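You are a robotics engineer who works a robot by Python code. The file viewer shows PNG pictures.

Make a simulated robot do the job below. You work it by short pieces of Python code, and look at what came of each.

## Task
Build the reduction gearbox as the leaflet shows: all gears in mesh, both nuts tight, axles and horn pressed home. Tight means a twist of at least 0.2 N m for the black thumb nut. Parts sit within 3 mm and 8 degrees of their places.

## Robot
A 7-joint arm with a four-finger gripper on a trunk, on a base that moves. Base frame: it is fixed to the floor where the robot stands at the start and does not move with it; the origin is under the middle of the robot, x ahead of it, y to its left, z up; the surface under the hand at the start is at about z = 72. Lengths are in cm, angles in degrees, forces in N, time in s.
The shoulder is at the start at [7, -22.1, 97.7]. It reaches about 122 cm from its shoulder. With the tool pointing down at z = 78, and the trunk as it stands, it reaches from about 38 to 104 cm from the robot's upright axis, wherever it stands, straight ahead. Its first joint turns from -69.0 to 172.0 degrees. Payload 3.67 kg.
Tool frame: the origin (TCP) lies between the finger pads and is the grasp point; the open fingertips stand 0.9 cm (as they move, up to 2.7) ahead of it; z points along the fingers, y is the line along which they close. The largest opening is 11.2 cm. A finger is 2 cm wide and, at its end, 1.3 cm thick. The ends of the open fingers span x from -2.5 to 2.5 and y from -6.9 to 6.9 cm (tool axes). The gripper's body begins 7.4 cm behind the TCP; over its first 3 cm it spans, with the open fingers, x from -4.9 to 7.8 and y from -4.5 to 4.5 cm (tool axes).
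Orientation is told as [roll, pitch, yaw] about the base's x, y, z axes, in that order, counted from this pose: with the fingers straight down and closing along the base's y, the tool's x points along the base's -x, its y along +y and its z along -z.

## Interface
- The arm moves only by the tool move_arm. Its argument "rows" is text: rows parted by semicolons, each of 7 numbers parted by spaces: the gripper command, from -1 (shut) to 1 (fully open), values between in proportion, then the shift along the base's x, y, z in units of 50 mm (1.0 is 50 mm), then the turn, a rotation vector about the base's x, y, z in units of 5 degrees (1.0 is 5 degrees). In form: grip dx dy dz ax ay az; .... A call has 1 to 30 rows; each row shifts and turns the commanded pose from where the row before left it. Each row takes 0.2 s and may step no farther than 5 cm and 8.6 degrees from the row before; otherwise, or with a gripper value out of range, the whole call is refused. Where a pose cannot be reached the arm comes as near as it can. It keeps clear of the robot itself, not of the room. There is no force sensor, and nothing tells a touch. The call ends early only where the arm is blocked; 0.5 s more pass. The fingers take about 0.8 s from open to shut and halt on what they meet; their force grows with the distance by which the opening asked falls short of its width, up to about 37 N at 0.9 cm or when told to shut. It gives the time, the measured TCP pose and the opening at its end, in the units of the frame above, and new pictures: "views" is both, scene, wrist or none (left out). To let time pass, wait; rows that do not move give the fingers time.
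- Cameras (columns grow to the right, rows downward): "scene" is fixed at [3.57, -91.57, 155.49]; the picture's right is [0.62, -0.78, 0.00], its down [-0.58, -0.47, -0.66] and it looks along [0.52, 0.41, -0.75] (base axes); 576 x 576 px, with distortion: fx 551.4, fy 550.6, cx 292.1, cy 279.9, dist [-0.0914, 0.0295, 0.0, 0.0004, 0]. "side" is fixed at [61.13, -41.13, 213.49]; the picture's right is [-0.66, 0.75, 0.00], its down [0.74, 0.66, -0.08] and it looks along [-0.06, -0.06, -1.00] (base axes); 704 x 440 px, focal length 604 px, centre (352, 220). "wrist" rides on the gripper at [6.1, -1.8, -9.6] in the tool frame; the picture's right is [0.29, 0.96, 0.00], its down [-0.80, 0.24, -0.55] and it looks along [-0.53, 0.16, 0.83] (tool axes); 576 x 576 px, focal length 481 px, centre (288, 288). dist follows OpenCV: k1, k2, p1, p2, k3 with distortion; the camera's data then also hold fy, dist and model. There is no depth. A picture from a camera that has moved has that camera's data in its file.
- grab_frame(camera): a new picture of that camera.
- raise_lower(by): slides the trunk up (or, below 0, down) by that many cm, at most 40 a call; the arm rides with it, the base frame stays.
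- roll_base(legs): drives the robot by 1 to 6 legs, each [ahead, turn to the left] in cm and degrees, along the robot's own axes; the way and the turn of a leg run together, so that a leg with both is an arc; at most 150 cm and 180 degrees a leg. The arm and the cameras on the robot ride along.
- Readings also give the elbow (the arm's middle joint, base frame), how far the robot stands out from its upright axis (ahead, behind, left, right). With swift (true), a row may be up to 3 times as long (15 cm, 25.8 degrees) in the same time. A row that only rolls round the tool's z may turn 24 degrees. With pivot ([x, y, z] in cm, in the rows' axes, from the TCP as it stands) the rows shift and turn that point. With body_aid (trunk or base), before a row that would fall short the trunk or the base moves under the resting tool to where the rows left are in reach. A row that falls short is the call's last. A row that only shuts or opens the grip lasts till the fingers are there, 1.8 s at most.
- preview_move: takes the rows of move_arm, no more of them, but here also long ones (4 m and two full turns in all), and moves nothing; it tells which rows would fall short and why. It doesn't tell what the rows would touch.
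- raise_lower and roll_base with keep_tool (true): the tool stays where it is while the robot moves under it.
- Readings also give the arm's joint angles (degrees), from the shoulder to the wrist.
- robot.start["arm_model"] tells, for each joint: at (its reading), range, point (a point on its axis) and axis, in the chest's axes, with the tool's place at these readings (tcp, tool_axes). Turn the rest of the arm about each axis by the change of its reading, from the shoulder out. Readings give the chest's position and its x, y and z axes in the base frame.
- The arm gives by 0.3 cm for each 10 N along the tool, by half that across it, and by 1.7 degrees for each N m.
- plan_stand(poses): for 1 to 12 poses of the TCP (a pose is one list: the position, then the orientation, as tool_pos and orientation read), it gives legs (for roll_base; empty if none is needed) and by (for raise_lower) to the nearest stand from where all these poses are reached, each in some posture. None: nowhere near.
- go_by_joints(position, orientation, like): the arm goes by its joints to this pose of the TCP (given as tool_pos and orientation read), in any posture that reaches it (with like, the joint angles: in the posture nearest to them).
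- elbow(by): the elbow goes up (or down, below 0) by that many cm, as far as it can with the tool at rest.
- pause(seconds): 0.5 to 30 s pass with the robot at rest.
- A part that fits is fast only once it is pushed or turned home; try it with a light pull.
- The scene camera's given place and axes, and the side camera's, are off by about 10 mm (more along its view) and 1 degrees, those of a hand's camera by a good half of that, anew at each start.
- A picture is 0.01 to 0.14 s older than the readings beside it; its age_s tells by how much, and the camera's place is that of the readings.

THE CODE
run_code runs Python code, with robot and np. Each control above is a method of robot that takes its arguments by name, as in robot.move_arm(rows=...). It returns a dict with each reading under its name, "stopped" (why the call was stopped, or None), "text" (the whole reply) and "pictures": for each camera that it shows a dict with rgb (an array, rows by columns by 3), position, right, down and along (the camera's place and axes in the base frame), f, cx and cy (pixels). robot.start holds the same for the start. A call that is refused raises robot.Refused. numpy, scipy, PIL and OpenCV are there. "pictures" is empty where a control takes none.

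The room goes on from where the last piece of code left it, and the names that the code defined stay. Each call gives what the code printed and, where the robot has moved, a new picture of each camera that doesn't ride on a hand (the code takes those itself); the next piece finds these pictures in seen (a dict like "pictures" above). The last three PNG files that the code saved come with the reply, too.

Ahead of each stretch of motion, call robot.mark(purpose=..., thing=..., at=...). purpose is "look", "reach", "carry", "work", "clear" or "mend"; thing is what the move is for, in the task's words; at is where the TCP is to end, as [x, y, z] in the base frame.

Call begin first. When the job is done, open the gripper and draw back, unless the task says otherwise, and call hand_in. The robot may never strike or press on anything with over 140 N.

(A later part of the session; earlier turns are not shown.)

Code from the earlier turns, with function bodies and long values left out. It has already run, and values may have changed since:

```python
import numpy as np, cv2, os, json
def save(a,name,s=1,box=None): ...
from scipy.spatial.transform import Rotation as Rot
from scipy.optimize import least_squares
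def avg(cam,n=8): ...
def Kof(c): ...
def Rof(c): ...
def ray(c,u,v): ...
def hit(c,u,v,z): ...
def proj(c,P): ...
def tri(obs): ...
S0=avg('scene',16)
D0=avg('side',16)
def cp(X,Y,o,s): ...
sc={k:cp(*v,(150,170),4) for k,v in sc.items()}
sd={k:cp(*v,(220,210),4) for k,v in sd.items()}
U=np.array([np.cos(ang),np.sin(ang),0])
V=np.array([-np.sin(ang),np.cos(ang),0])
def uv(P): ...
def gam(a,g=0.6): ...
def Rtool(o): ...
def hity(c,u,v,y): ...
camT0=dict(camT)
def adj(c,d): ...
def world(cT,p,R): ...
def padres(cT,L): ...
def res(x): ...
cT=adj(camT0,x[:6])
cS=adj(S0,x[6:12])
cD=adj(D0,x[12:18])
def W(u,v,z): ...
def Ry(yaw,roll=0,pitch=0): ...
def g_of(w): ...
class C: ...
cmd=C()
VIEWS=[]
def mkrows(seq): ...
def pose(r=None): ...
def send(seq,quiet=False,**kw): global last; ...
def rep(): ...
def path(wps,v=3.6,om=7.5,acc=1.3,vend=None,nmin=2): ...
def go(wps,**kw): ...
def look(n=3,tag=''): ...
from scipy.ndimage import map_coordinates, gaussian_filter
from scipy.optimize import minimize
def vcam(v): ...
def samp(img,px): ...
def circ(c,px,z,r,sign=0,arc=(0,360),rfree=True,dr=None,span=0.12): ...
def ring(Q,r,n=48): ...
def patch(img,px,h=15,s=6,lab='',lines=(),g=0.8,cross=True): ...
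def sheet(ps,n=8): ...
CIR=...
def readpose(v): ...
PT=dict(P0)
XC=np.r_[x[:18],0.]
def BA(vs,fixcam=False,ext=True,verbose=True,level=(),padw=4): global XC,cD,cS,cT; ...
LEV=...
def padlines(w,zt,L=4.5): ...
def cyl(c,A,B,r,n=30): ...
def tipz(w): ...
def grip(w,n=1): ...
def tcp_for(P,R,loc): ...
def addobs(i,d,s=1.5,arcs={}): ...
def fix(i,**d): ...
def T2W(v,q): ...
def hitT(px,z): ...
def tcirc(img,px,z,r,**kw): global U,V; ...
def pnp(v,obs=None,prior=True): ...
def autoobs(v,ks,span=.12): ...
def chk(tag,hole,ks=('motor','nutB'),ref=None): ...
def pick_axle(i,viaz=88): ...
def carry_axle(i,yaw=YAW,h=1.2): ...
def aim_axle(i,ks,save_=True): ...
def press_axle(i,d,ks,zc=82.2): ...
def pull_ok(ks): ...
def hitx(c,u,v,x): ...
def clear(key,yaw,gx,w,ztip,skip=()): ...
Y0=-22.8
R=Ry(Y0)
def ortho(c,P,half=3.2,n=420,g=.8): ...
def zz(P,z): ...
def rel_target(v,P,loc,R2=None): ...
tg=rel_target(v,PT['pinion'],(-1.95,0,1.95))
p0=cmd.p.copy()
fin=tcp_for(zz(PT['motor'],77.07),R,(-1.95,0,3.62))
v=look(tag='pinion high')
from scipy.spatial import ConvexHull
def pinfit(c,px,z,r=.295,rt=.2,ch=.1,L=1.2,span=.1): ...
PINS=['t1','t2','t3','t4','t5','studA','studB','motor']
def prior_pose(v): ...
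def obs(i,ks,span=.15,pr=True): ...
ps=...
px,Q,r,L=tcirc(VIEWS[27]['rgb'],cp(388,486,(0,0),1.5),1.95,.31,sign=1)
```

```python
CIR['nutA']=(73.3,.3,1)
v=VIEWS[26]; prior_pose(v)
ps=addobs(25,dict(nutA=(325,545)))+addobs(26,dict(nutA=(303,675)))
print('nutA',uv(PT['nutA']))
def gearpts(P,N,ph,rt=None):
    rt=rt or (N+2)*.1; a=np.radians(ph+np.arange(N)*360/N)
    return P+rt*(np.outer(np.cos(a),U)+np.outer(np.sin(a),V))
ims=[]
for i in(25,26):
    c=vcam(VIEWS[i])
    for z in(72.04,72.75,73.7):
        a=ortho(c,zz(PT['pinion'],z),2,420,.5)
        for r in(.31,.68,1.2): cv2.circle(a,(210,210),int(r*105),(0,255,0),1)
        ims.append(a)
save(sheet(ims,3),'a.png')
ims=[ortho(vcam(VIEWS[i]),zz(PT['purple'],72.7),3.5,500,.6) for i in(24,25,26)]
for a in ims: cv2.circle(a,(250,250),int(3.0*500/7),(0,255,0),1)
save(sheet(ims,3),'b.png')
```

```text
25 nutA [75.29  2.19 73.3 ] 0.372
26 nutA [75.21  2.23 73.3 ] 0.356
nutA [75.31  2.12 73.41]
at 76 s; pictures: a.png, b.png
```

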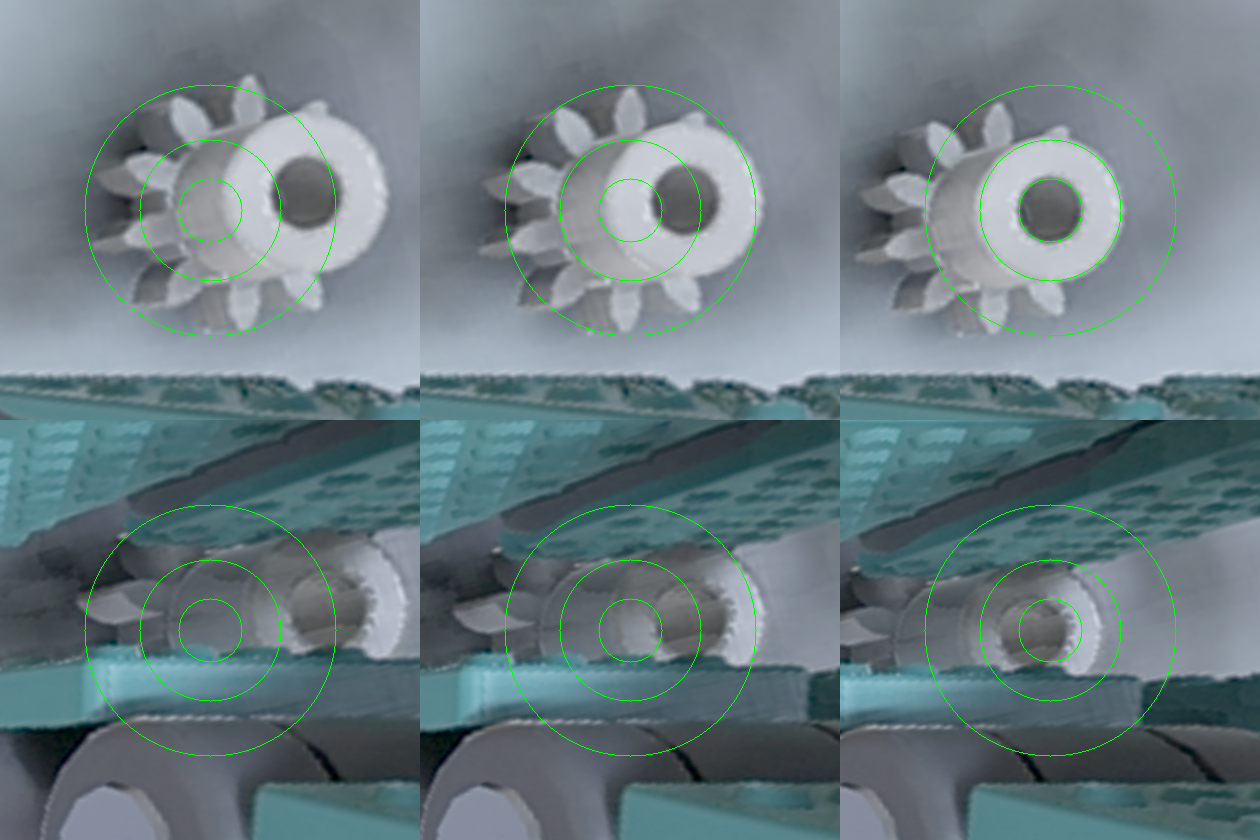

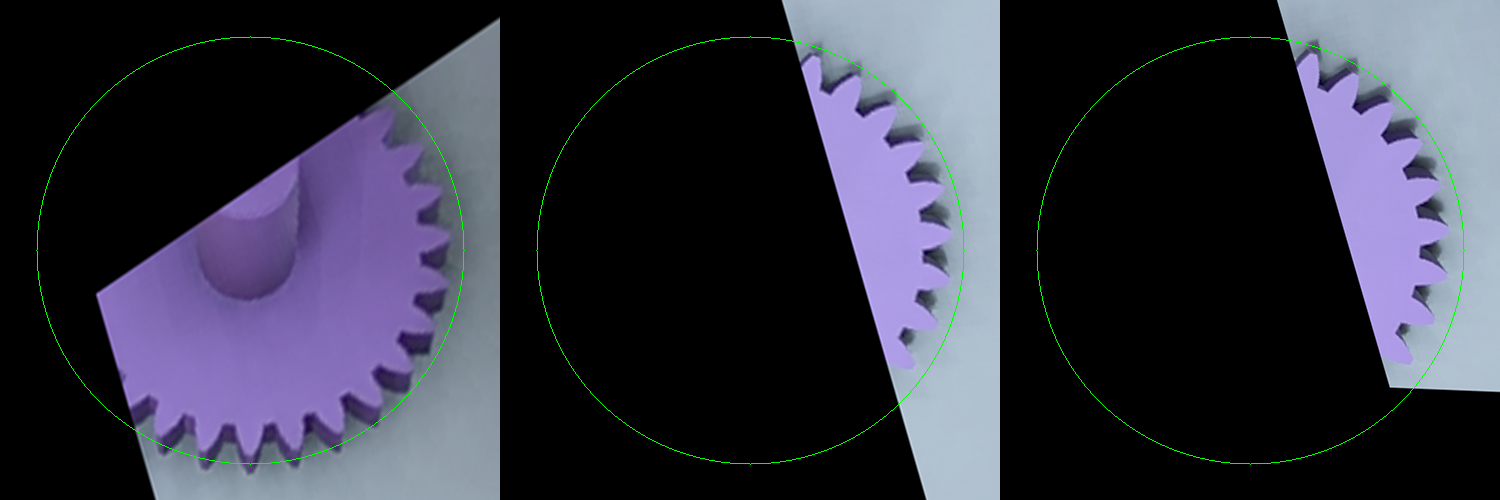

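```python
def pinfit(c,px,z,r=.3,rt=.2,ch=.1,L=1.0,span=.1):
    img=gaussian_filter(gam(c['rgb'],.6).astype(float),(.5,.5,0)); P=hit(c,*px,z)
    def contour(pts):
        h=pts[ConvexHull(pts).vertices]; h=np.vstack([h,h[:1]]); s=np.r_[0,np.cumsum(np.linalg.norm(np.diff(h,axis=0),axis=1))]; t=np.arange(0,s[-1],.7)
        q=np.c_[np.interp(t,s,h[:,0]),np.interp(t,s,h[:,1])]; T=np.roll(q,-1,0)-np.roll(q,1,0); T/=np.linalg.norm(T,axis=1)[:,None]; return q,np.c_[T[:,1],-T[:,0]]
    q,Nn=contour(proj(c,np.vstack([ring(P,rt,60),ring(P-[0,0,ch],r,60),ring(P-[0,0,L+1],r,60)])))
    p0=proj(c,P)[0]; ax=proj(c,P-[0,0,L])[0]-p0; m=((q-p0)@ax)/(ax@ax)<1; q,Nn=q[m],Nn[m]
    wt=np.where(((q-p0)@ax)<0,2.,1.)
    for pts,w_ in((ring(P,rt,60),.7),(ring(P-[0,0,ch],r,60),.7)):
        q2,N2=contour(proj(c,pts)); q=np.vstack([q,q2]); Nn=np.vstack([Nn,N2]); wt=np.r_[wt,np.full(len(q2),w_)]
    def sc_(x): return -np.sum(wt*np.sqrt(2+np.linalg.norm(samp(img,q+x+.8*Nn)-samp(img,q+x-.8*Nn),axis=1)))/wt.sum()
    sp=span*c['f']/np.linalg.norm(P-c['position']); g=np.linspace(-sp,sp,19); b=min(([a,b_] for a in g for b_ in g),key=lambda x:sc_(np.array(x)))
    x=minimize(sc_,b,method='Nelder-Mead',options=dict(initial_simplex=np.array(b)+np.r_[np.zeros((1,2)),np.eye(2)*.5],xatol=.02,fatol=1e-4)).x
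    return tuple(p0+x),hit(c,*(p0+x),z),q+x
ps=obs(27,['t2','t3'],span=.25)+obs(21,['t3','t4','studB'])+obs(18,['t3'])+obs(15,['t2'])+obs(12,['t1','studB'],span=.15)+obs(6,['motor','studB'],span=.15)+obs(5,['motor','studA'])
save(sheet(ps),'b.png')
def tring(x,y,z,r,n=60): th=np.linspace(0,2*np.pi,n); return proj(cT,np.c_[x+r*np.cos(th),y+r*np.sin(th),np.full(n,z)])
save(patch(VIEWS[27]['rgb'],(265,305),h=55,s=8,lines=[tring(-1.70,-.05,z,r) for z,r in((1.95,.31),(1.95,.68),(2.9,.68),(2.9,1.17),(3.62,1.17))],g=.5,cross=False),'a.png')
```

```text
27 t2 [ 63.78 -31.79  82.27] map [ 63.69 -31.75  82.27] 0
27 t3 [ 64.98 -34.55  82.27] map [ 65.27 -34.77  82.27] 0
21 t3 [ 65.31 -34.73  82.27] map [ 65.27 -34.77  82.27] 0
21 t4 [ 63.67 -37.99  82.27] map [ 63.64 -37.98  82.27] 0
21 studB [ 64.4  -46.34  83.37] map [ 64.42 -46.33  83.37] 0
18 t3 [ 65.32 -34.81  82.27] map [ 65.27 -34.77  82.27] 0
15 t2 [ 63.7  -31.79  82.27] map [ 63.69 -31.75  82.27] 0
12 t1 [ 65.34 -29.03  82.27] map [ 65.29 -28.99  82.27] 0
12 studB [ 64.42 -46.46  83.37] map [ 64.42 -46.33  83.37] 0
6 motor [ 63.71 -26.43  78.62] map [ 63.66 -26.49  78.62] 0
6 studB [ 64.37 -46.47  83.37] map [ 64.42 -46.33  83.37] 0
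5 motor [ 63.69 -26.48  78.62] map [ 63.66 -26.49  78.62] 0
5 studA [ 64.54 -22.65  83.37] map [ 64.51 -22.68  83.37] 0
at 76 s; pictures: b.png, a.png
```

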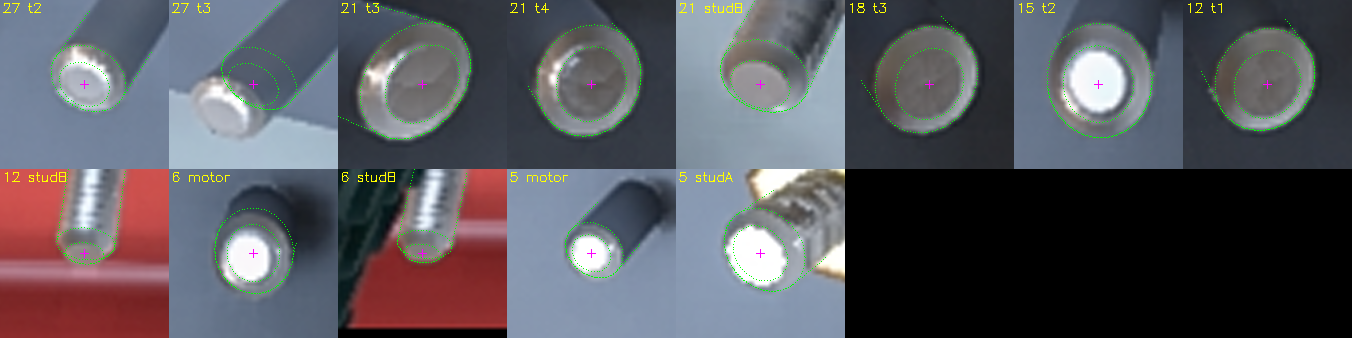

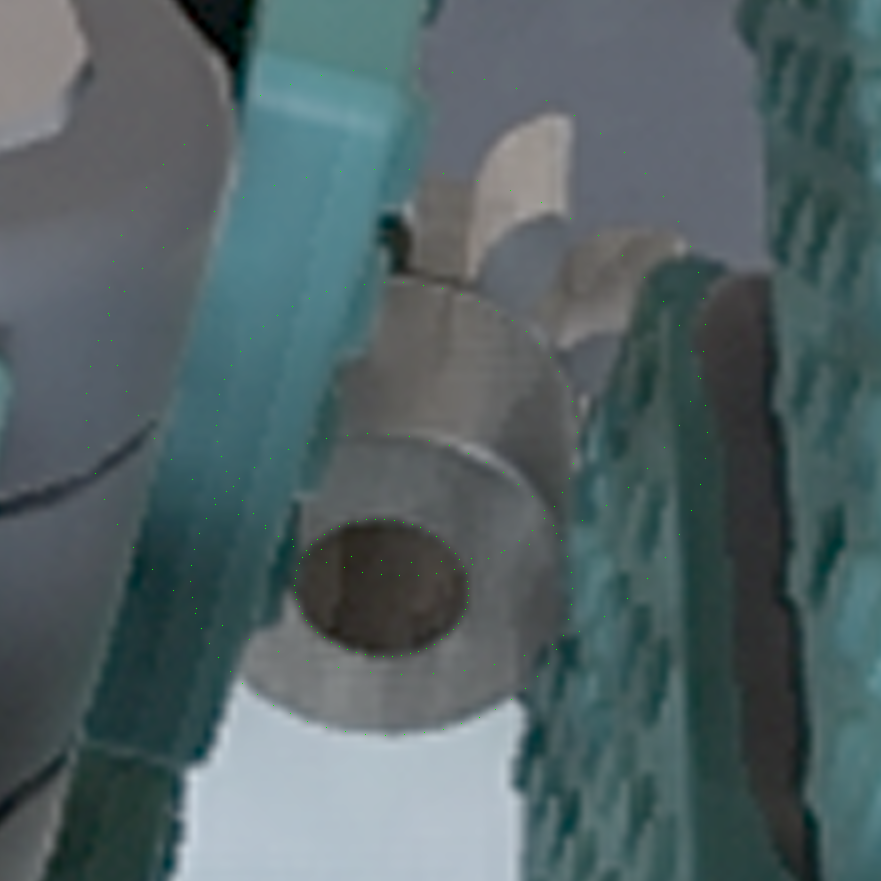

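```python
v=VIEWS[27]; v['obs']['t3']=pinfit(vcam(v),np.array(v['obs']['t3'])+[-29/4,23/4],82.27,span=.04)[0]
VIEWS[6]['obs']['motor']=tuple(np.array(VIEWS[6]['obs']['motor'])+[-1,1.]); VIEWS[5]['obs']['studA']=tuple(np.array(VIEWS[5]['obs']['studA'])+[-1,.5])
for i,k in((12,'h2'),(15,'h3')):
    v=VIEWS[i]; c=vcam(v); v['obs'][k]=circ(c,proj(c,PT[k])[0],77.07,.305,1,arc=(-5,185),rfree=False)[0]
def BA2(vs,verbose=True,ties=True):
    """bundle adjustment with upright axles; sparse"""
    global cT,cS,cD,XC
    cnt={}
    for v in vs:
        for k in v['obs']: cnt.setdefault(k,[]).append(1)
    for k in list(sc)+list(sd): cnt.setdefault(k,[]).append(1)
    N=[k for k in cnt if k in PT and (len(cnt[k])>1 or k[0]=='t')]; ix={k:i for i,k in enumerate(N)}
    X0=np.array([PT[k] for k in N]); nv=len(vs); pri=[]
    for v in vs:
        a=readpose(v); dp=(a[0]+a[2])/2-v['cp']; dr=np.degrees(Rot.from_matrix(a[1]@v['cR'].T).as_rotvec()+Rot.from_matrix(a[3]@v['cR'].T).as_rotvec())/2
        pri.append(np.r_[dp,dr])
    pri=np.array(pri)
    ob=[([ix[k] for k in v['obs'] if k in ix],np.array([v['obs'][k] for k in v['obs'] if k in ix]).reshape(-1,2)) for v in vs]
    oS=([ix[k] for k in sc if k in ix],np.array([sc[k] for k in sc if k in ix])); oD=([ix[k] for k in sd if k in ix],np.array([sd[k] for k in sd if k in ix]))
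    def un(x):
        return adj(camT0,x[:6]),adj(S0,x[6:12]),adj(D0,x[12:18]),x[19:25],x[25:25+6*nv].reshape(-1,6),x[25+6*nv:].reshape(-1,3)
    def vp(v,d): return v['cp']+d[:3],Rot.from_rotvec(np.radians(d[3:])).as_matrix()@v['cR']
    tie=[(ix[f't{i}'],ix[f'h{i}']) for i in range(1,6) if f't{i}' in ix]
    def res(x):
        c,s_,d_,off,dv,X=un(x)
        r=[padres(c,4.5)/4,x[0:3]/.6,x[3:6]/.6,x[6:9]/1,x[9:12]/.7,x[12:15]/1,x[15:18]/.7,[x[18]/.02],off/.1]
        r+= [((dv-off)/[.06,.06,.05,.1,.1,.06]).ravel(),((dv-pri)/[.045,.045,.045,.07,.07,.07]).ravel()]
        for v,d,(i,o) in zip(vs,dv,ob):
            if len(i): r.append(((proj(world(c,*vp(v,d)),X[i])-o)/.35).ravel())
        r+=[((proj(s_,X[oS[0]])-oS[1])/.35).ravel(),((proj(d_,X[oD[0]])-oD[1])/.35).ravel()]
        for grp in LEV:
            z=X[[ix[k] for k in grp if k in ix],2]
            if len(z): r.append((z-z.mean())/.02)
        for a,b in tie: r.append((X[a]-X[b])[:2]/.03)
        return np.concatenate(r)
    s=least_squares(res,np.r_[XC,np.zeros(6),pri.ravel()*.5,X0.ravel()],loss='soft_l1',f_scale=1.5,max_nfev=25)
    cT,cS,cD,off,dv,X=un(s.x); XC=s.x[:19]
    for v,d in zip(vs,dv): v['pe'],v['Re']=vp(v,d)
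    PT.update(dict(zip(N,X)))
    print('cam',XC[:6].round(3),'off',off.round(2),'cost',round(s.cost,1))
    for v,d,(i,o) in zip(vs,dv,ob):
        e=proj(vcam(v),X[i])-o if len(i) else np.zeros((1,2))
        if verbose or np.abs(e).max()>1: print(v['tag'],uv(d[:3]),d[3:].round(2),'rms',np.sqrt((e**2).mean()).round(2),[(N[j],t.round(1).tolist()) for j,t in zip(i,e) if np.abs(t).max()>1])
LEV+=[['t1','t2','t3','t4','t5'],['studA','studB'],['yel1','yel2','green','blue','orange']]
BAV=[0,1,2,3,5,6,12,15,18,21,24,25,27]
BA2([VIEWS[i] for i in BAV])
def show(ks): print('; '.join(f'{k} {uv(PT[k])}' for k in ks))
show(['h1','h2','h3','h4','h5','t1','t2','t3','t4','motor','studA','studB','tc1','pinion'])
```

```text
cam [ 0.67   0.289  0.677  0.46  -0.262  0.566] off [-0.05 -0.01 -0.03  0.05  0.08 -0.07] cost 96.4
start [ 0.02 -0.01 -0.03] [ 0.    0.03 -0.04] rms 0.15 []
down1 [-0.04 -0.01 -0.01] [ 0.01 -0.05 -0.03] rms 0.18 []
down2 [-0.   -0.06 -0.05] [-0.07 -0.04 -0.16] rms 0.1 []
down3 [-0.03 -0.1  -0.02] [ 0.03  0.01 -0.08] rms 0.12 []
carry1 [-0.08 -0.    0.03] [ 0.1   0.12 -0.09] rms 0.08 []
hover h1 [-0.07 -0.02  0.  ] [ 0.18  0.08 -0.08] rms 0.08 []
hover h2 [-0.05 -0.02 -0.06] [ 0.18  0.13 -0.03] rms 0.06 []
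hover h3 [-0.06 -0.09 -0.02] [ 0.15  0.08 -0.06] rms 0.05 []
hover h4 [-0.12 -0.03 -0.03] [ 0.06  0.1  -0.03] rms 0.06 []
hover h5 [-0.06 -0.03 -0.  ] [ 0.09  0.18 -0.07] rms 0.03 []
over yel1 [-0.05  0.02 -0.05] [ 0.02  0.31 -0.08] rms 0.13 []
over pinion [-0.09  0.06 -0.01] [-0.03  0.1  -0.11] rms 0.07 []
pinion high [ 0.03 -0.11 -0.11] [ 0.02  0.12 -0.06] rms 0.11 []
h1 [ 65.27 -29.01  77.07]; h2 [ 63.67 -31.77  77.07]; h3 [ 65.25 -34.78  77.07]; h4 [ 63.62 -38.    77.07]; h5 [ 65.2  -41.36  77.07]; t1 [ 65.28 -29.    82.4 ]; t2 [ 63.67 -31.77  82.4 ]; t3 [ 65.25 -34.78  82.39]; t4 [ 63.62 -38.01  82.4 ]; motor [ 63.67 -26.48  78.62]; studA [ 64.51 -22.65  83.44]; studB [ 64.37 -46.32  83.45]; tc1 [52.39  6.33 71.97]; pinion [68.79  2.78 73.68]
at 76 s; pictures: none, as the robot has not moved
```

```python
def bore(v,z,guess,r=.31,sign=1,**kw):
    px,Q,rr,L=tcirc(v['rgb'],proj(cT,[guess[0],guess[1],z])[0],z,r,sign=sign,**kw); print('held part centre in tool',Q.round(3),'r',round(rr,3)); return Q,px,L
Q,_,_=bore(VIEWS[27],1.95,(-1.7,-.05))
B=np.array([Q[0],Q[1],3.6])
tg=PT['motor']+[0,0,.5]-R@B-W(-.02,-.06,-.06)
go([(tg+[0,0,2],R,0.,2.),(tg,R,0.,1.2)])
v=look(tag='pinion low'); i=len(VIEWS)-1
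ps=obs(i,['t2','t3','blue','yel1'],span=.12); pnp(v)
Q,px,L=bore(v,1.95,Q); B=np.array([Q[0],Q[1],3.6]); d=PT['motor']-T2W(v,B); print('d',uv(d))
save(sheet(ps),'b.png'); save(gam(v,.7),'a.png',1.5)
```

```text
held part centre in tool [-1.695 -0.05   1.95 ] r 0.311
t 77.3 uvz [ 62.03 -26.35  82.74] ori [0.0, 0.1, -22.8] err uvz [ 0.03  0.02 -0.04] rot [ 0.04  0.09 -0.  ] open 1.32 j [161.8, 9.4, -32.4, 131.0, 4.2, -28.9, -14.4]
view 28 pinion low cam in tool [ 6.115 -1.75  -9.519] [0.081 0.122 0.066]
28 t2 [ 63.73 -31.77  82.4 ] map [ 63.67 -31.77  82.4 ] 0
28 yel1 [ 68.31 -12.58  73.52] map [ 68.23 -12.6   73.52] 0.309
pose err uvz [-0.03  0.03 -0.08] rot [ 0.03  0.11 -0.04] res [[0.0, 0.0], [0.0, -0.1]]
held part centre in tool [-1.696 -0.05   1.95 ] r 0.312
d [ 0.01 -0.09 -0.47]
at 77 s; pictures: scene, side, b.png, a.png
```

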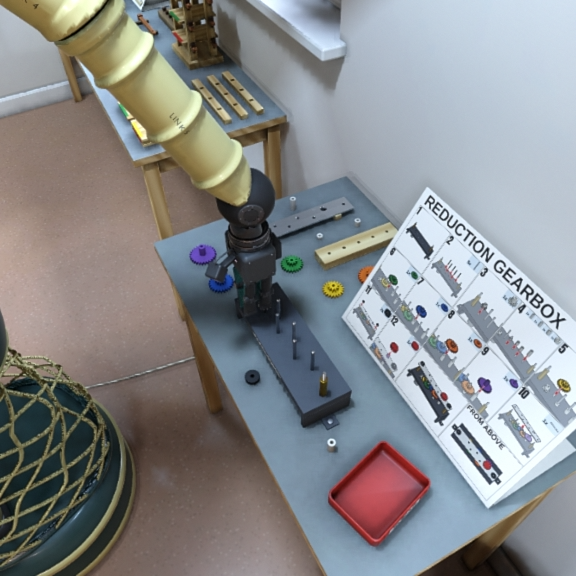

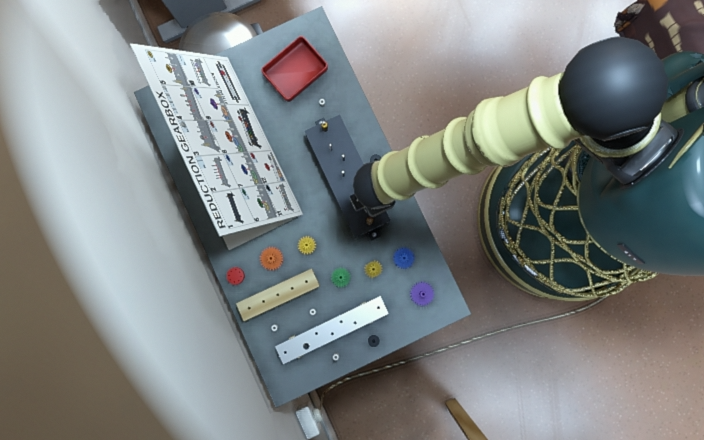

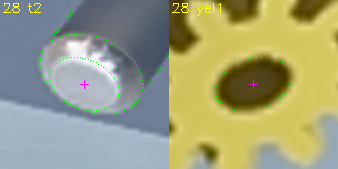

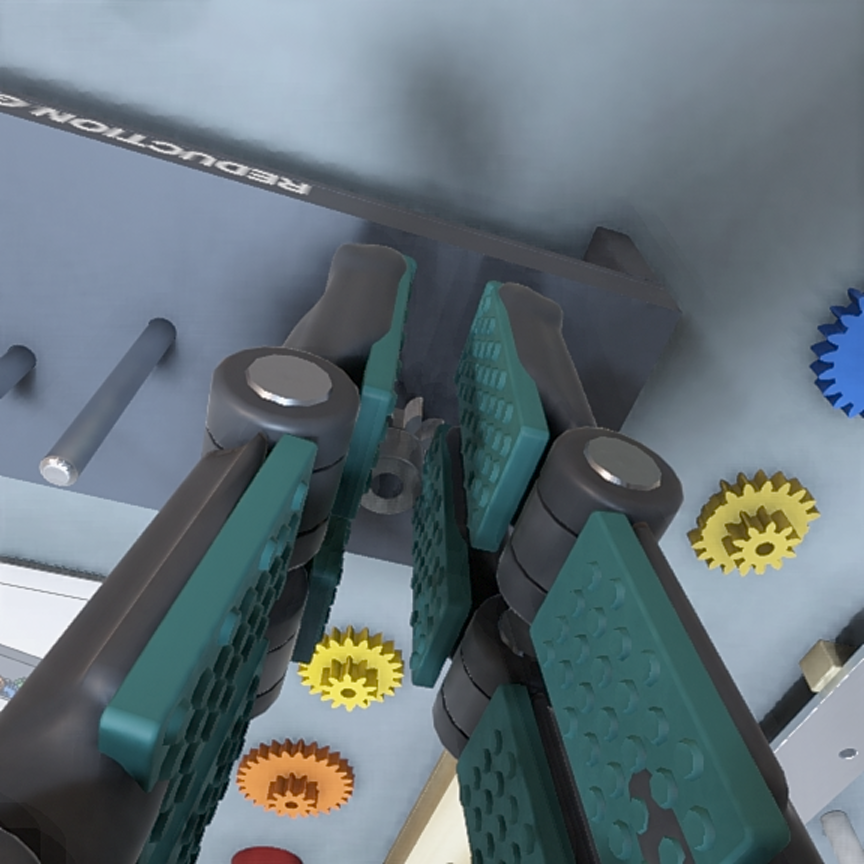

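```python
p1=cmd.p+d
robot.mark(purpose='carry',thing='pinion',at=(p1-[0,0,1.55]).round(1).tolist())
go([(p1+[0,0,.2],R,0.,.3),(p1-[0,0,.3],R,0.,.3),(p1-[0,0,1.55+.2],R,0.,.5)])
v=look(tag='pinion on'); i=len(VIEWS)-1
ps=obs(i,['t2','yel1','yel2'],span=.2); pnp(v,prior=False)
Q,px,L=bore(v,1.95,Q); print('top',uv(T2W(v,Q)))
save(sheet(ps),'b.png'); save(patch(v['rgb'],(265,305),h=55,s=8,lines=[L],g=.5,cross=False),'a.png')
```

```text
t 78.8 uvz [ 61.96 -26.37  81.01] ori [0.0, 0.0, -22.8] err uvz [-0.05  0.09  0.45] rot [0. 0. 0.] open 1.32 j [160.1, 10.7, -32.1, 131.3, 4.2, -26.4, -14.6]
view 29 pinion on cam in tool [ 6.089 -1.876 -9.5  ] [ 0.085 -0.015  0.074]
29 yel1 [ 68.32 -12.56  73.52] map [ 68.23 -12.6   73.52] 0.304
29 yel2 [ 79.91 -24.33  73.51] map [ 79.78 -24.35  73.51] 0.298
pose err uvz [-0.09  0.03  0.38] rot [-0.02  0.04 -0.03] res [[0.1, -0.0], [-0.0, -0.1]]
held part centre in tool [-1.703 -0.041  1.95 ] r 0.312
top [ 63.62 -26.47  78.99]
at 79 s; pictures: scene, side, b.png, a.png
```

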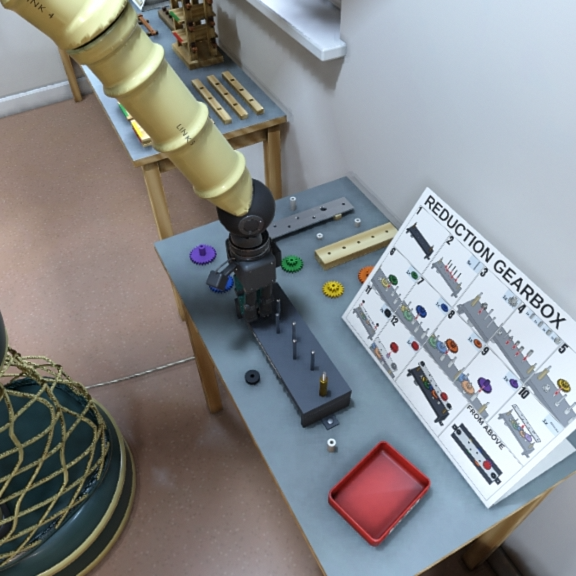

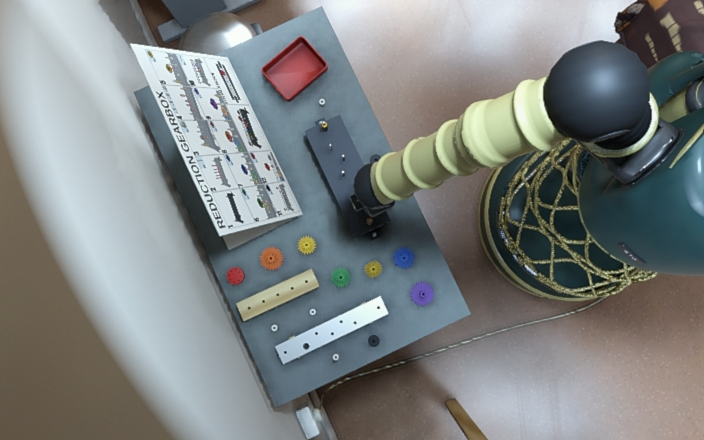

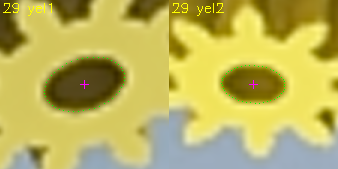

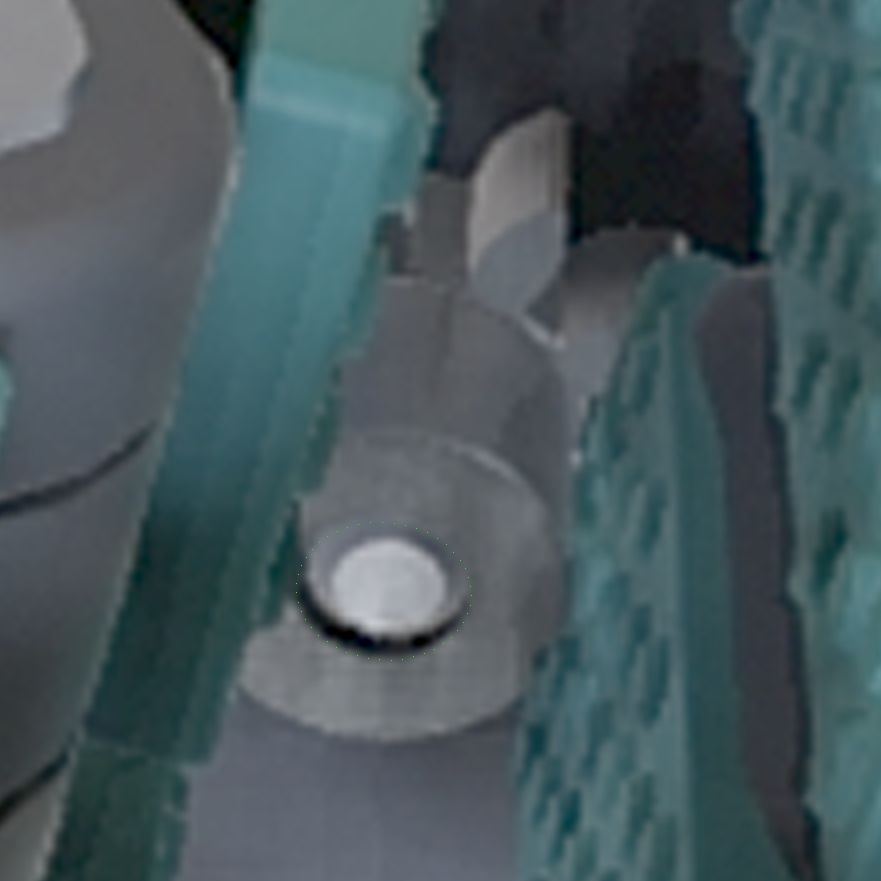

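```python
v=VIEWS[29]; v['obs']['motor']=(265+(389-440)/8,305+(584-440)/8)
print(uv(tri([(vcam(VIEWS[i]),*VIEWS[i]['obs']['motor']) for i in(5,6,29)])))
print(uv(tri([(vcam(VIEWS[i]),*VIEWS[i]['obs']['motor']) for i in(5,6)])))
ims=[]
for i,h in((27,25),(5,25),(6,25),(11,25)):
    c=vcam(VIEWS[i]); m=PT['motor']
    L=[proj(c,ring(m,.2)),proj(c,ring(m-[0,0,.1],.3)),proj(c,ring(zz(m,77.07),.3))]
    ims.append(patch(c['rgb'],proj(c,m-[0,0,.5])[0],h=h,s=8,lines=L,cross=False,g=.5,lab=str(i)))
Sx=avg('scene',8)
save(sheet(ims,4),'a.png')
save(gam(v,.45),'b.png',2,(100,150,450,450))
```

```text
[ 63.7  -26.43  78.8 ]
[ 63.67 -26.48  78.63]
at 79 s; pictures: a.png, b.png
```

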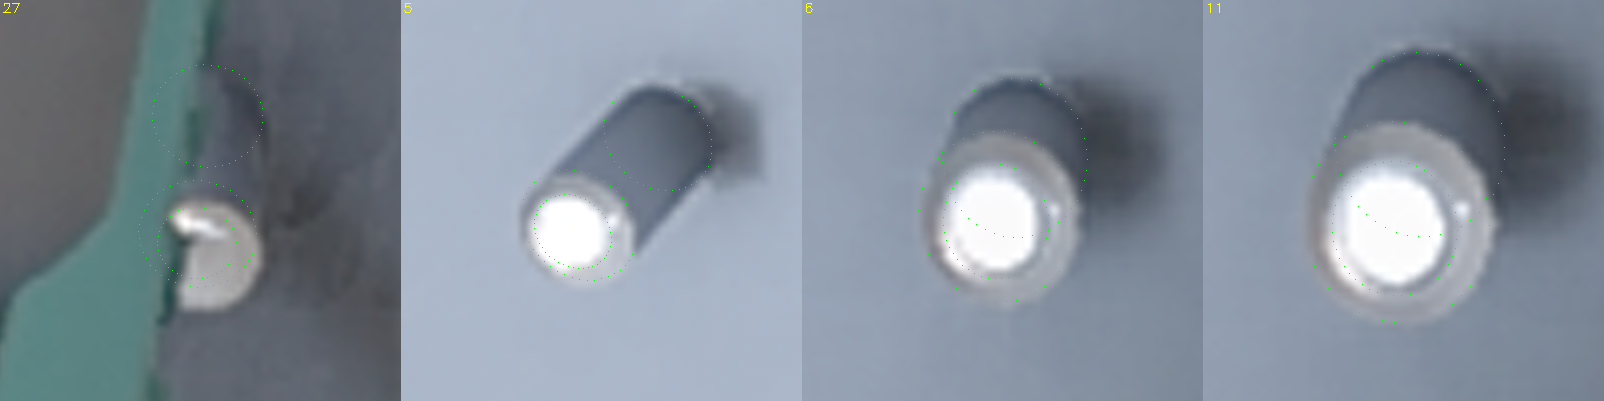

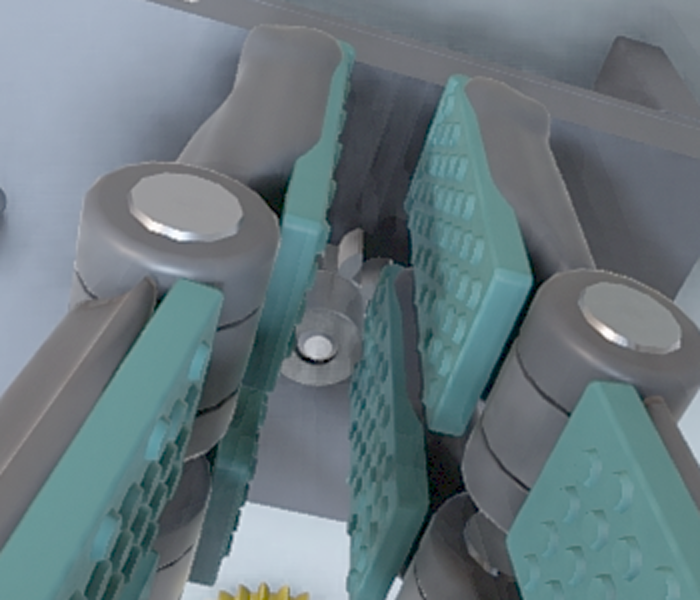

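```python
PT['motor'][2]=78.82
OFF=W(-.05,0,-.04)
def leave(w,thing,zc=87.):
    p0=cmd.p.copy(); Rc=cmd.R.copy(); q=zz(p0,max(p0[2],pose()[0][2]-.05))
    robot.mark(purpose='clear',thing=thing,at=zz(p0,zc).round(1).tolist())
    send([(q,Rc,w)],quiet=True)
    return [(zz(p0,zc),Rc,w,2.2)]
def fetch(first,vias,key,yaw,gx,gz,wopen,thing,wpre=None,close=0.):
    R=Ry(yaw); tg=tcp_for(PT[key],R,(gx,0,gz))
    robot.mark(purpose='reach',thing=thing,at=tg.round(1).tolist())
    seq=path(first+vias+[(tg+[0,0,3.5],R,wopen),(tg,R,wopen-.2,1.3)])
    send(seq+([(tg,R,wpre)] if wpre else [])+[(tg,R,close)])
    v=look(n=1,tag=key+' gripped'); prior_pose(v)
    z=(v['pe'][2]+cmd.p[2]+OFF[2])/2-PT[key][2]; print('top of part at tool z',round(z,3)); return z
def bring(vias,axle,yaw,B,thing,h=.6,zc=None):
    R=Ry(yaw); p0=cmd.p.copy(); tg=tcp_for(PT[f't{axle}'],R,B)+[0,0,h]
    robot.mark(purpose='carry',thing=thing,at=(tg-[0,0,5]).round(1).tolist())
    go([(p0+[0,0,3],cmd.R.copy(),cmd.w,2.5)]+vias+[(tg+[0,0,1.6],R,cmd.w),(tg,R,cmd.w,.9)])
def aim(axle,zt,H,guess,lm,rr=.31,sign=1,span=.25,dview=(265,305)):
    v=look(tag=f'hover t{axle}'); i=len(VIEWS)-1
    ps=obs(i,lm,span=.12); pnp(v)
    Q,px,L=bore(v,zt,guess,r=rr,sign=sign,span=span); B=Q+[0,0,H]; d=PT[f't{axle}']-T2W(v,B); print('d',uv(d))
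    Lt=proj(vcam(v),ring(PT[f't{axle}'],.2))
    save(sheet(ps),'b.png'); save(np.hstack([patch(v['rgb'],np.array(px)-[0,15],h=60,s=7,lines=[L,Lt],g=.5,cross=False)[:,150:-150],cv2.resize(gam(v,.7),(841,841))]),'a.png')
    return Q,d
R=Ry(Y0)
zt=fetch(leave(1.9,'pinion'),[(W(68,-22,88),R,2.2),(W(79,-12.5,83),R,2.6)],'sp1',Y0,-1.85,2.0,2.6,'shortest spacer',wpre=1.5)
v=VIEWS[-1]; Q,px,L=bore(v,zt,(-1.85,0),span=.3)
save(np.hstack([patch(v['rgb'],np.array(px)-[0,15],h=60,s=7,lines=[L],g=.5,cross=False)[:,150:-150],cv2.resize(gam(v,.7),(841,841))]),'a.png')
```

```text
t 84.1 uvz [83.23 -9.99 74.68] ori [0.0, 0.1, -22.8] err uvz [-0.07 -0.18 -0.11] rot [ 0.04  0.09 -0.  ] open 1.36 j [137.5, 5.6, -16.8, 102.0, 12.4, -36.4, -3.3]
view 30 sp1 gripped cam in tool [ 6.109 -1.791 -9.619] [0.016 0.05  0.213]
top of part at tool z 1.973
held part centre in tool [-1.87  -0.152  1.973] r 0.333
at 84 s; pictures: scene, side, a.png
```

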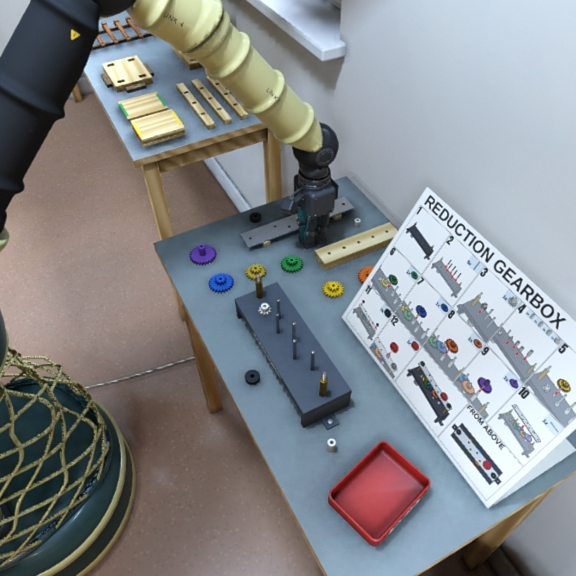

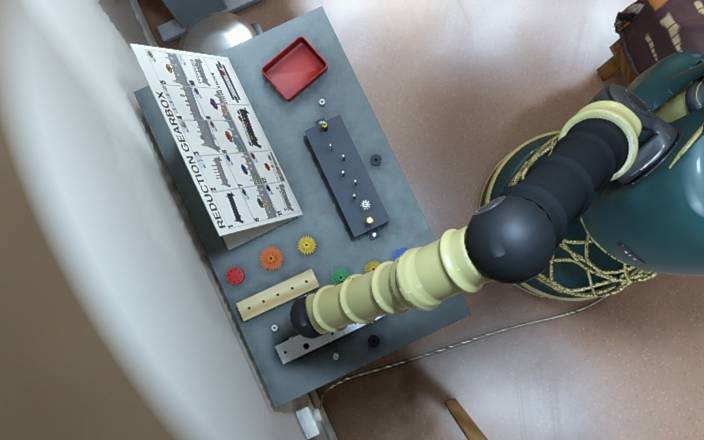

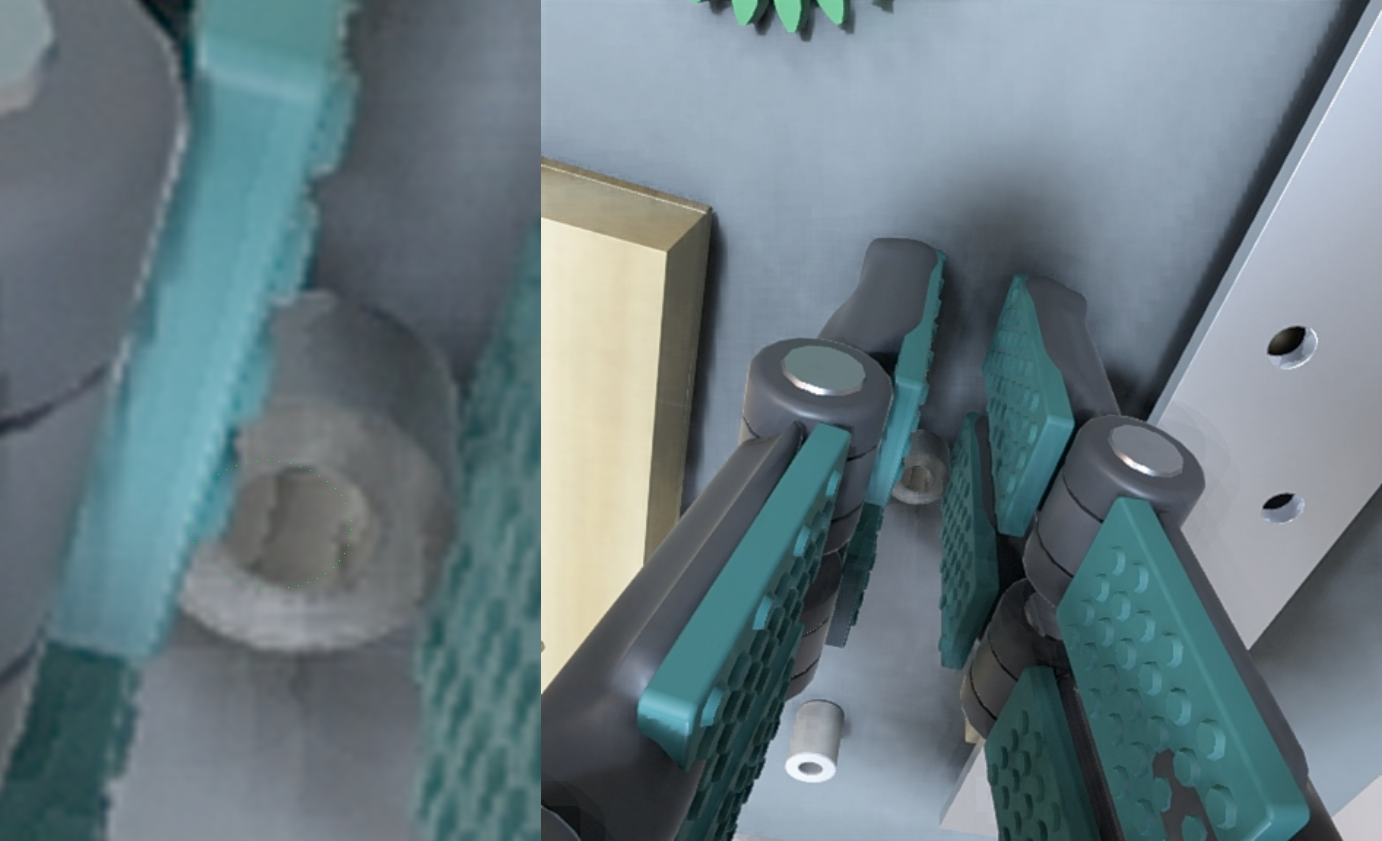

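```python
def tealmask(img):
    a=gaussian_filter(img.astype(float),(1,1,0)); m=(a[...,1]+a[...,2])/2>1.35*a[...,0]+3
    m&=(a[...,1]>.8*a[...,2])&(a[...,2]>.72*a[...,1])
    return cv2.dilate(m.astype(np.uint8),np.ones((3,3),np.uint8)).astype(float)
def tfit(img,guess,rings,span=.25,mask=True):
    """rings: (z, r, a0, a1, weight) in the tool frame; fits the common centre"""
    I=gaussian_filter(gam(img,.6).astype(float),(.6,.6,0)); M=tealmask(img) if mask else np.zeros(img.shape[:2])
    Ds=[];Cs=[];Wt=[]
    for z,r,a0,a1,w_ in rings:
        th=np.radians(np.linspace(a0,a1,max(8,int(abs(a1-a0)*r/2.)))); D=np.c_[np.cos(th),np.sin(th),0*th]; Ds.append(D); Cs.append(D*r+[0,0,z]); Wt.append(np.full(len(th),w_))
    D=np.vstack(Ds);Cn=np.vstack(Cs);Wt=np.concatenate(Wt)
    vis=(samp(M,proj(cT,Cn+[guess[0],guess[1],0]))<.01)*Wt
    def sc_(x):
        P=Cn+[x[0],x[1],0]; g=np.linalg.norm(samp(I,proj(cT,P+.025*D))-samp(I,proj(cT,P-.025*D)),axis=1)
        return -np.sum(vis*(samp(M,proj(cT,P))<.01)*np.sqrt(g+1))/vis.sum()
    b=min(([guess[0]+a,guess[1]+b_] for a in np.linspace(-span,span,21) for b_ in np.linspace(-.1,.1,9)),key=sc_)
    x=minimize(sc_,b,method='Nelder-Mead',options=dict(initial_simplex=np.array(b)+np.r_[np.zeros((1,2)),np.eye(2)*.015],xatol=1e-3,fatol=1e-4)).x
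    return x,proj(cT,Cn+[x[0],x[1],0])
def springs(zt,H): return [(zt,.315,0,360,1.),(zt,.66,0,360,1.),(zt+H,.66,-50,70,.5)]
def aim(axle,zt,H,guess,lm,rings=None,span=.25,h=60,s=7):
    v=look(tag=f'hover t{axle}'); i=len(VIEWS)-1
    ps=obs(i,lm,span=.12); pnp(v)
    x,L=tfit(v['rgb'],guess,rings or springs(zt,H),span); Q=np.r_[x,zt]; px=proj(cT,Q)[0]
    B=Q+[0,0,H]; d=PT[f't{axle}']-T2W(v,B); print('part in tool',Q.round(3),'d',uv(d))
    Lt=proj(vcam(v),ring(PT[f't{axle}'],.2))
    save(sheet(ps),'b.png'); save(np.hstack([patch(v['rgb'],np.array(px)-[0,15],h=h,s=s,lines=[L,Lt],g=.5,cross=False)[:,100:-100],cv2.resize(gam(v,.7),(841,841))]),'a.png')
    return Q,d
x,L=tfit(VIEWS[-1]['rgb'],(-1.87,-.05),springs(zt,.8)); print(x)
PT['t5']=zz(PT['h5'],PT['t4'][2])
bring([(W(76,-16,85),R,0.),(W(66,-28,88.3),R,0.)],2,Y0,(x[0],x[1],zt+.8),'shortest spacer')
Q,d=aim(2,zt,.8,x,['t3','t4','t1','studA','nutB','yel1'])
```

```text
[-1.85780394 -0.05229799]
t 87.6 uvz [ 61.89 -31.72  85.72] ori [0.0, 0.1, -22.8] err uvz [ 0.02 -0.   -0.1 ] rot [ 0.04  0.09 -0.  ] open 1.36 j [165.8, 11.0, -38.2, 128.7, 0.7, -33.4, -17.3]
view 31 hover t2 cam in tool [ 6.059 -1.781 -9.609] [-0.032  0.078  0.173]
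31 t3 [ 65.39 -34.61  82.39] map [ 65.25 -34.78  82.39] 0
31 t4 [ 63.68 -37.94  82.4 ] map [ 63.62 -38.01  82.4 ] 0
31 t1 [ 65.11 -28.91  82.4 ] map [ 65.28 -29.    82.4 ] 0
31 studA [ 64.57 -22.64  83.44] map [ 64.51 -22.65  83.44] 0
pose err uvz [-0.02 -0.07 -0.06] rot [ 0.05  0.05 -0.05] res [[-2.8, -2.7], [0.3, 0.2], [-2.9, 4.3], [1.1, -0.4]]
part in tool [-1.858 -0.052  1.973] d [-0.03  0.08 -0.57]
at 88 s; pictures: scene, side, b.png, a.png
```

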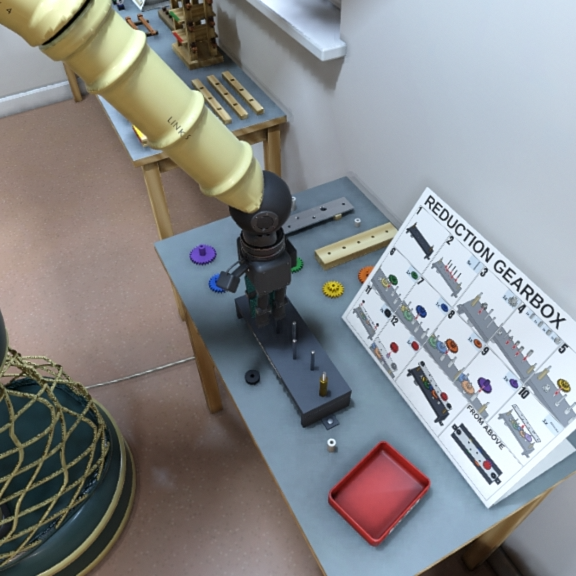

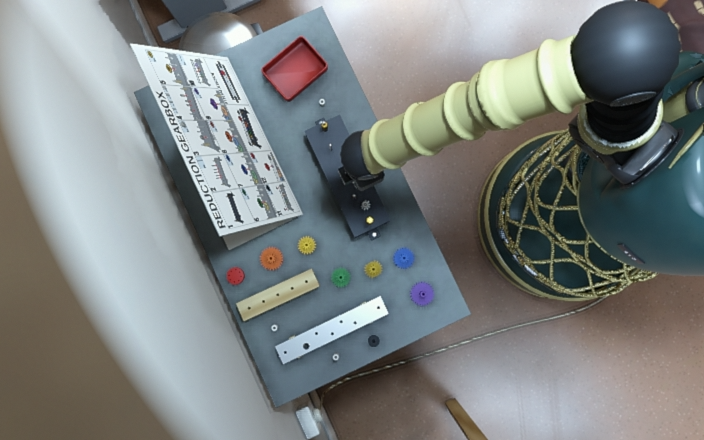

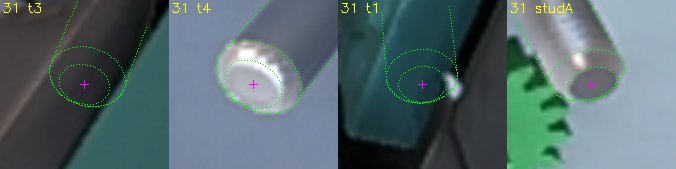

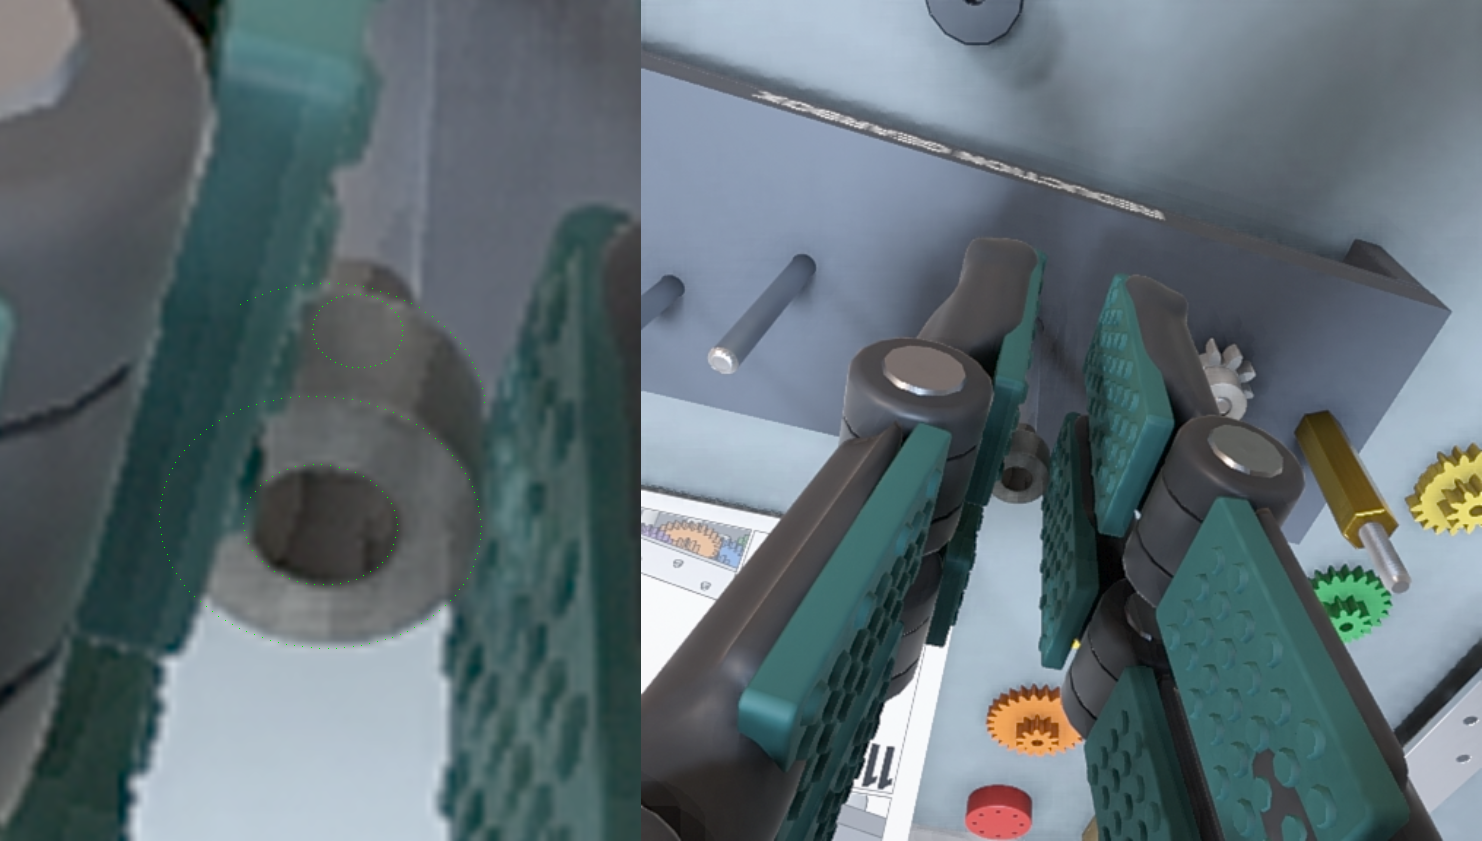

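```python
def hidden(v,P,m=.35,disc=None):
    q=(np.array(P)-v['pe'])@v['Re']; t=np.linspace(0.02,.97,200)[:,None]; X=cT['position']+t*(q-cT['position'])
    w=v['w']; z0=tipz(w); x,y,z=np.abs(X[:,0]),np.abs(X[:,1]),X[:,2]; mm=m*t[:,0]
    inx=x<2.55+mm
    dist=inx&(y>w/2-mm)&(y<w/2+1.45+mm)&(z<z0+mm)&(z>z0-4.9)
    kn=inx&(np.hypot(y-w/2-1.27,z-z0+4.9)<1.0+mm)
    f=np.clip((z0-4.9-z)/5.,0,1); yc=(w/2+1.27)*(1-f)+2.3*f
    pr=inx&(z<z0-4.9)&(y>yc-1.3-mm)&(y<yc+.8+mm)
    hd=(dist|kn|pr).any()
    if disc is not None:
        for (x0,y0,zd,r) in disc:
            s_=(zd-cT['position'][2])/(q[2]-cT['position'][2]); Xd=cT['position']+s_*(q-cT['position'])
            hd|=(s_<1)and np.hypot(Xd[0]-x0,Xd[1]-y0)<r+m
    return bool(hd)
_obs=obs
def obs(i,ks,span=.15,pr=True,disc=None):
    v=VIEWS[i]; prior_pose(v); return _obs(i,[k for k in ks if not hidden(v,PT[k],disc=disc)],span,pr)
v=VIEWS[-1]; print([(k,hidden(v,PT[k])) for k in ['t1','t2','t3','t4','t5','studA','motor']])
v['obs'].pop('t3'); v['obs'].pop('t1'); pnp(v)
d=PT['t2']-T2W(v,Q+[0,0,.8]); print(uv(d))
def slide(d,drop,thing,over=.0):
    R=cmd.R.copy(); p1=cmd.p+d; w=cmd.w
    robot.mark(purpose='carry',thing=thing,at=(p1-[0,0,drop]).round(1).tolist())
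    go([(p1+[0,0,.2],R,w,.3),(p1-[0,0,.35],R,w,.3),(p1-[0,0,drop-.6],R,w,1.3),(p1-[0,0,drop+over],R,w,.5)])
def seated(zt,Q,lm,rings,h=60,s=7,disc=None):
    v=look(tag='seated'); i=len(VIEWS)-1; ps=obs(i,lm,span=.15,disc=disc)
    if v['obs']: pnp(v,prior=False); save(sheet(ps),'b.png')
    x,L=tfit(v['rgb'],Q[:2],rings,.15); print('in tool',x.round(3),'top at',uv(T2W(v,np.r_[x,zt])))
    save(np.hstack([patch(v['rgb'],proj(cT,Q)[0]-[0,15],h=h,s=s,lines=[L],g=.5,cross=False)[:,100:-100],cv2.resize(gam(v,.7),(841,841))]),'a.png')
slide(d,5.33,'shortest spacer',over=0.0)
seated(zt,Q,['t4','t1','t3','studA','yel2'],springs(zt,.8))
```

```text
[('t1', True), ('t2', True), ('t3', True), ('t4', False), ('t5', False), ('studA', False), ('motor', True)]
pose err uvz [-0.03 -0.05 -0.05] rot [ 0.02  0.09 -0.03] res [[-0.1, 0.2], [0.1, -0.2]]
[-0.01  0.05 -0.59]
t 89.9 uvz [ 61.78 -31.78  80.01] ori [0.0, 0.2, -22.8] err uvz [-0.07 -0.12  0.11] rot [ 0.08  0.18 -0.  ] open 1.36 j [160.8, 14.8, -37.1, 129.9, 0.7, -26.2, -17.3]
view 32 seated cam in tool [ 6.065 -1.624 -9.559] [ 0.016 -0.027  0.078]
in tool [-1.87  -0.038] top at [ 63.68 -31.75  78.02]
at 90 s; pictures: scene, side, a.png
```

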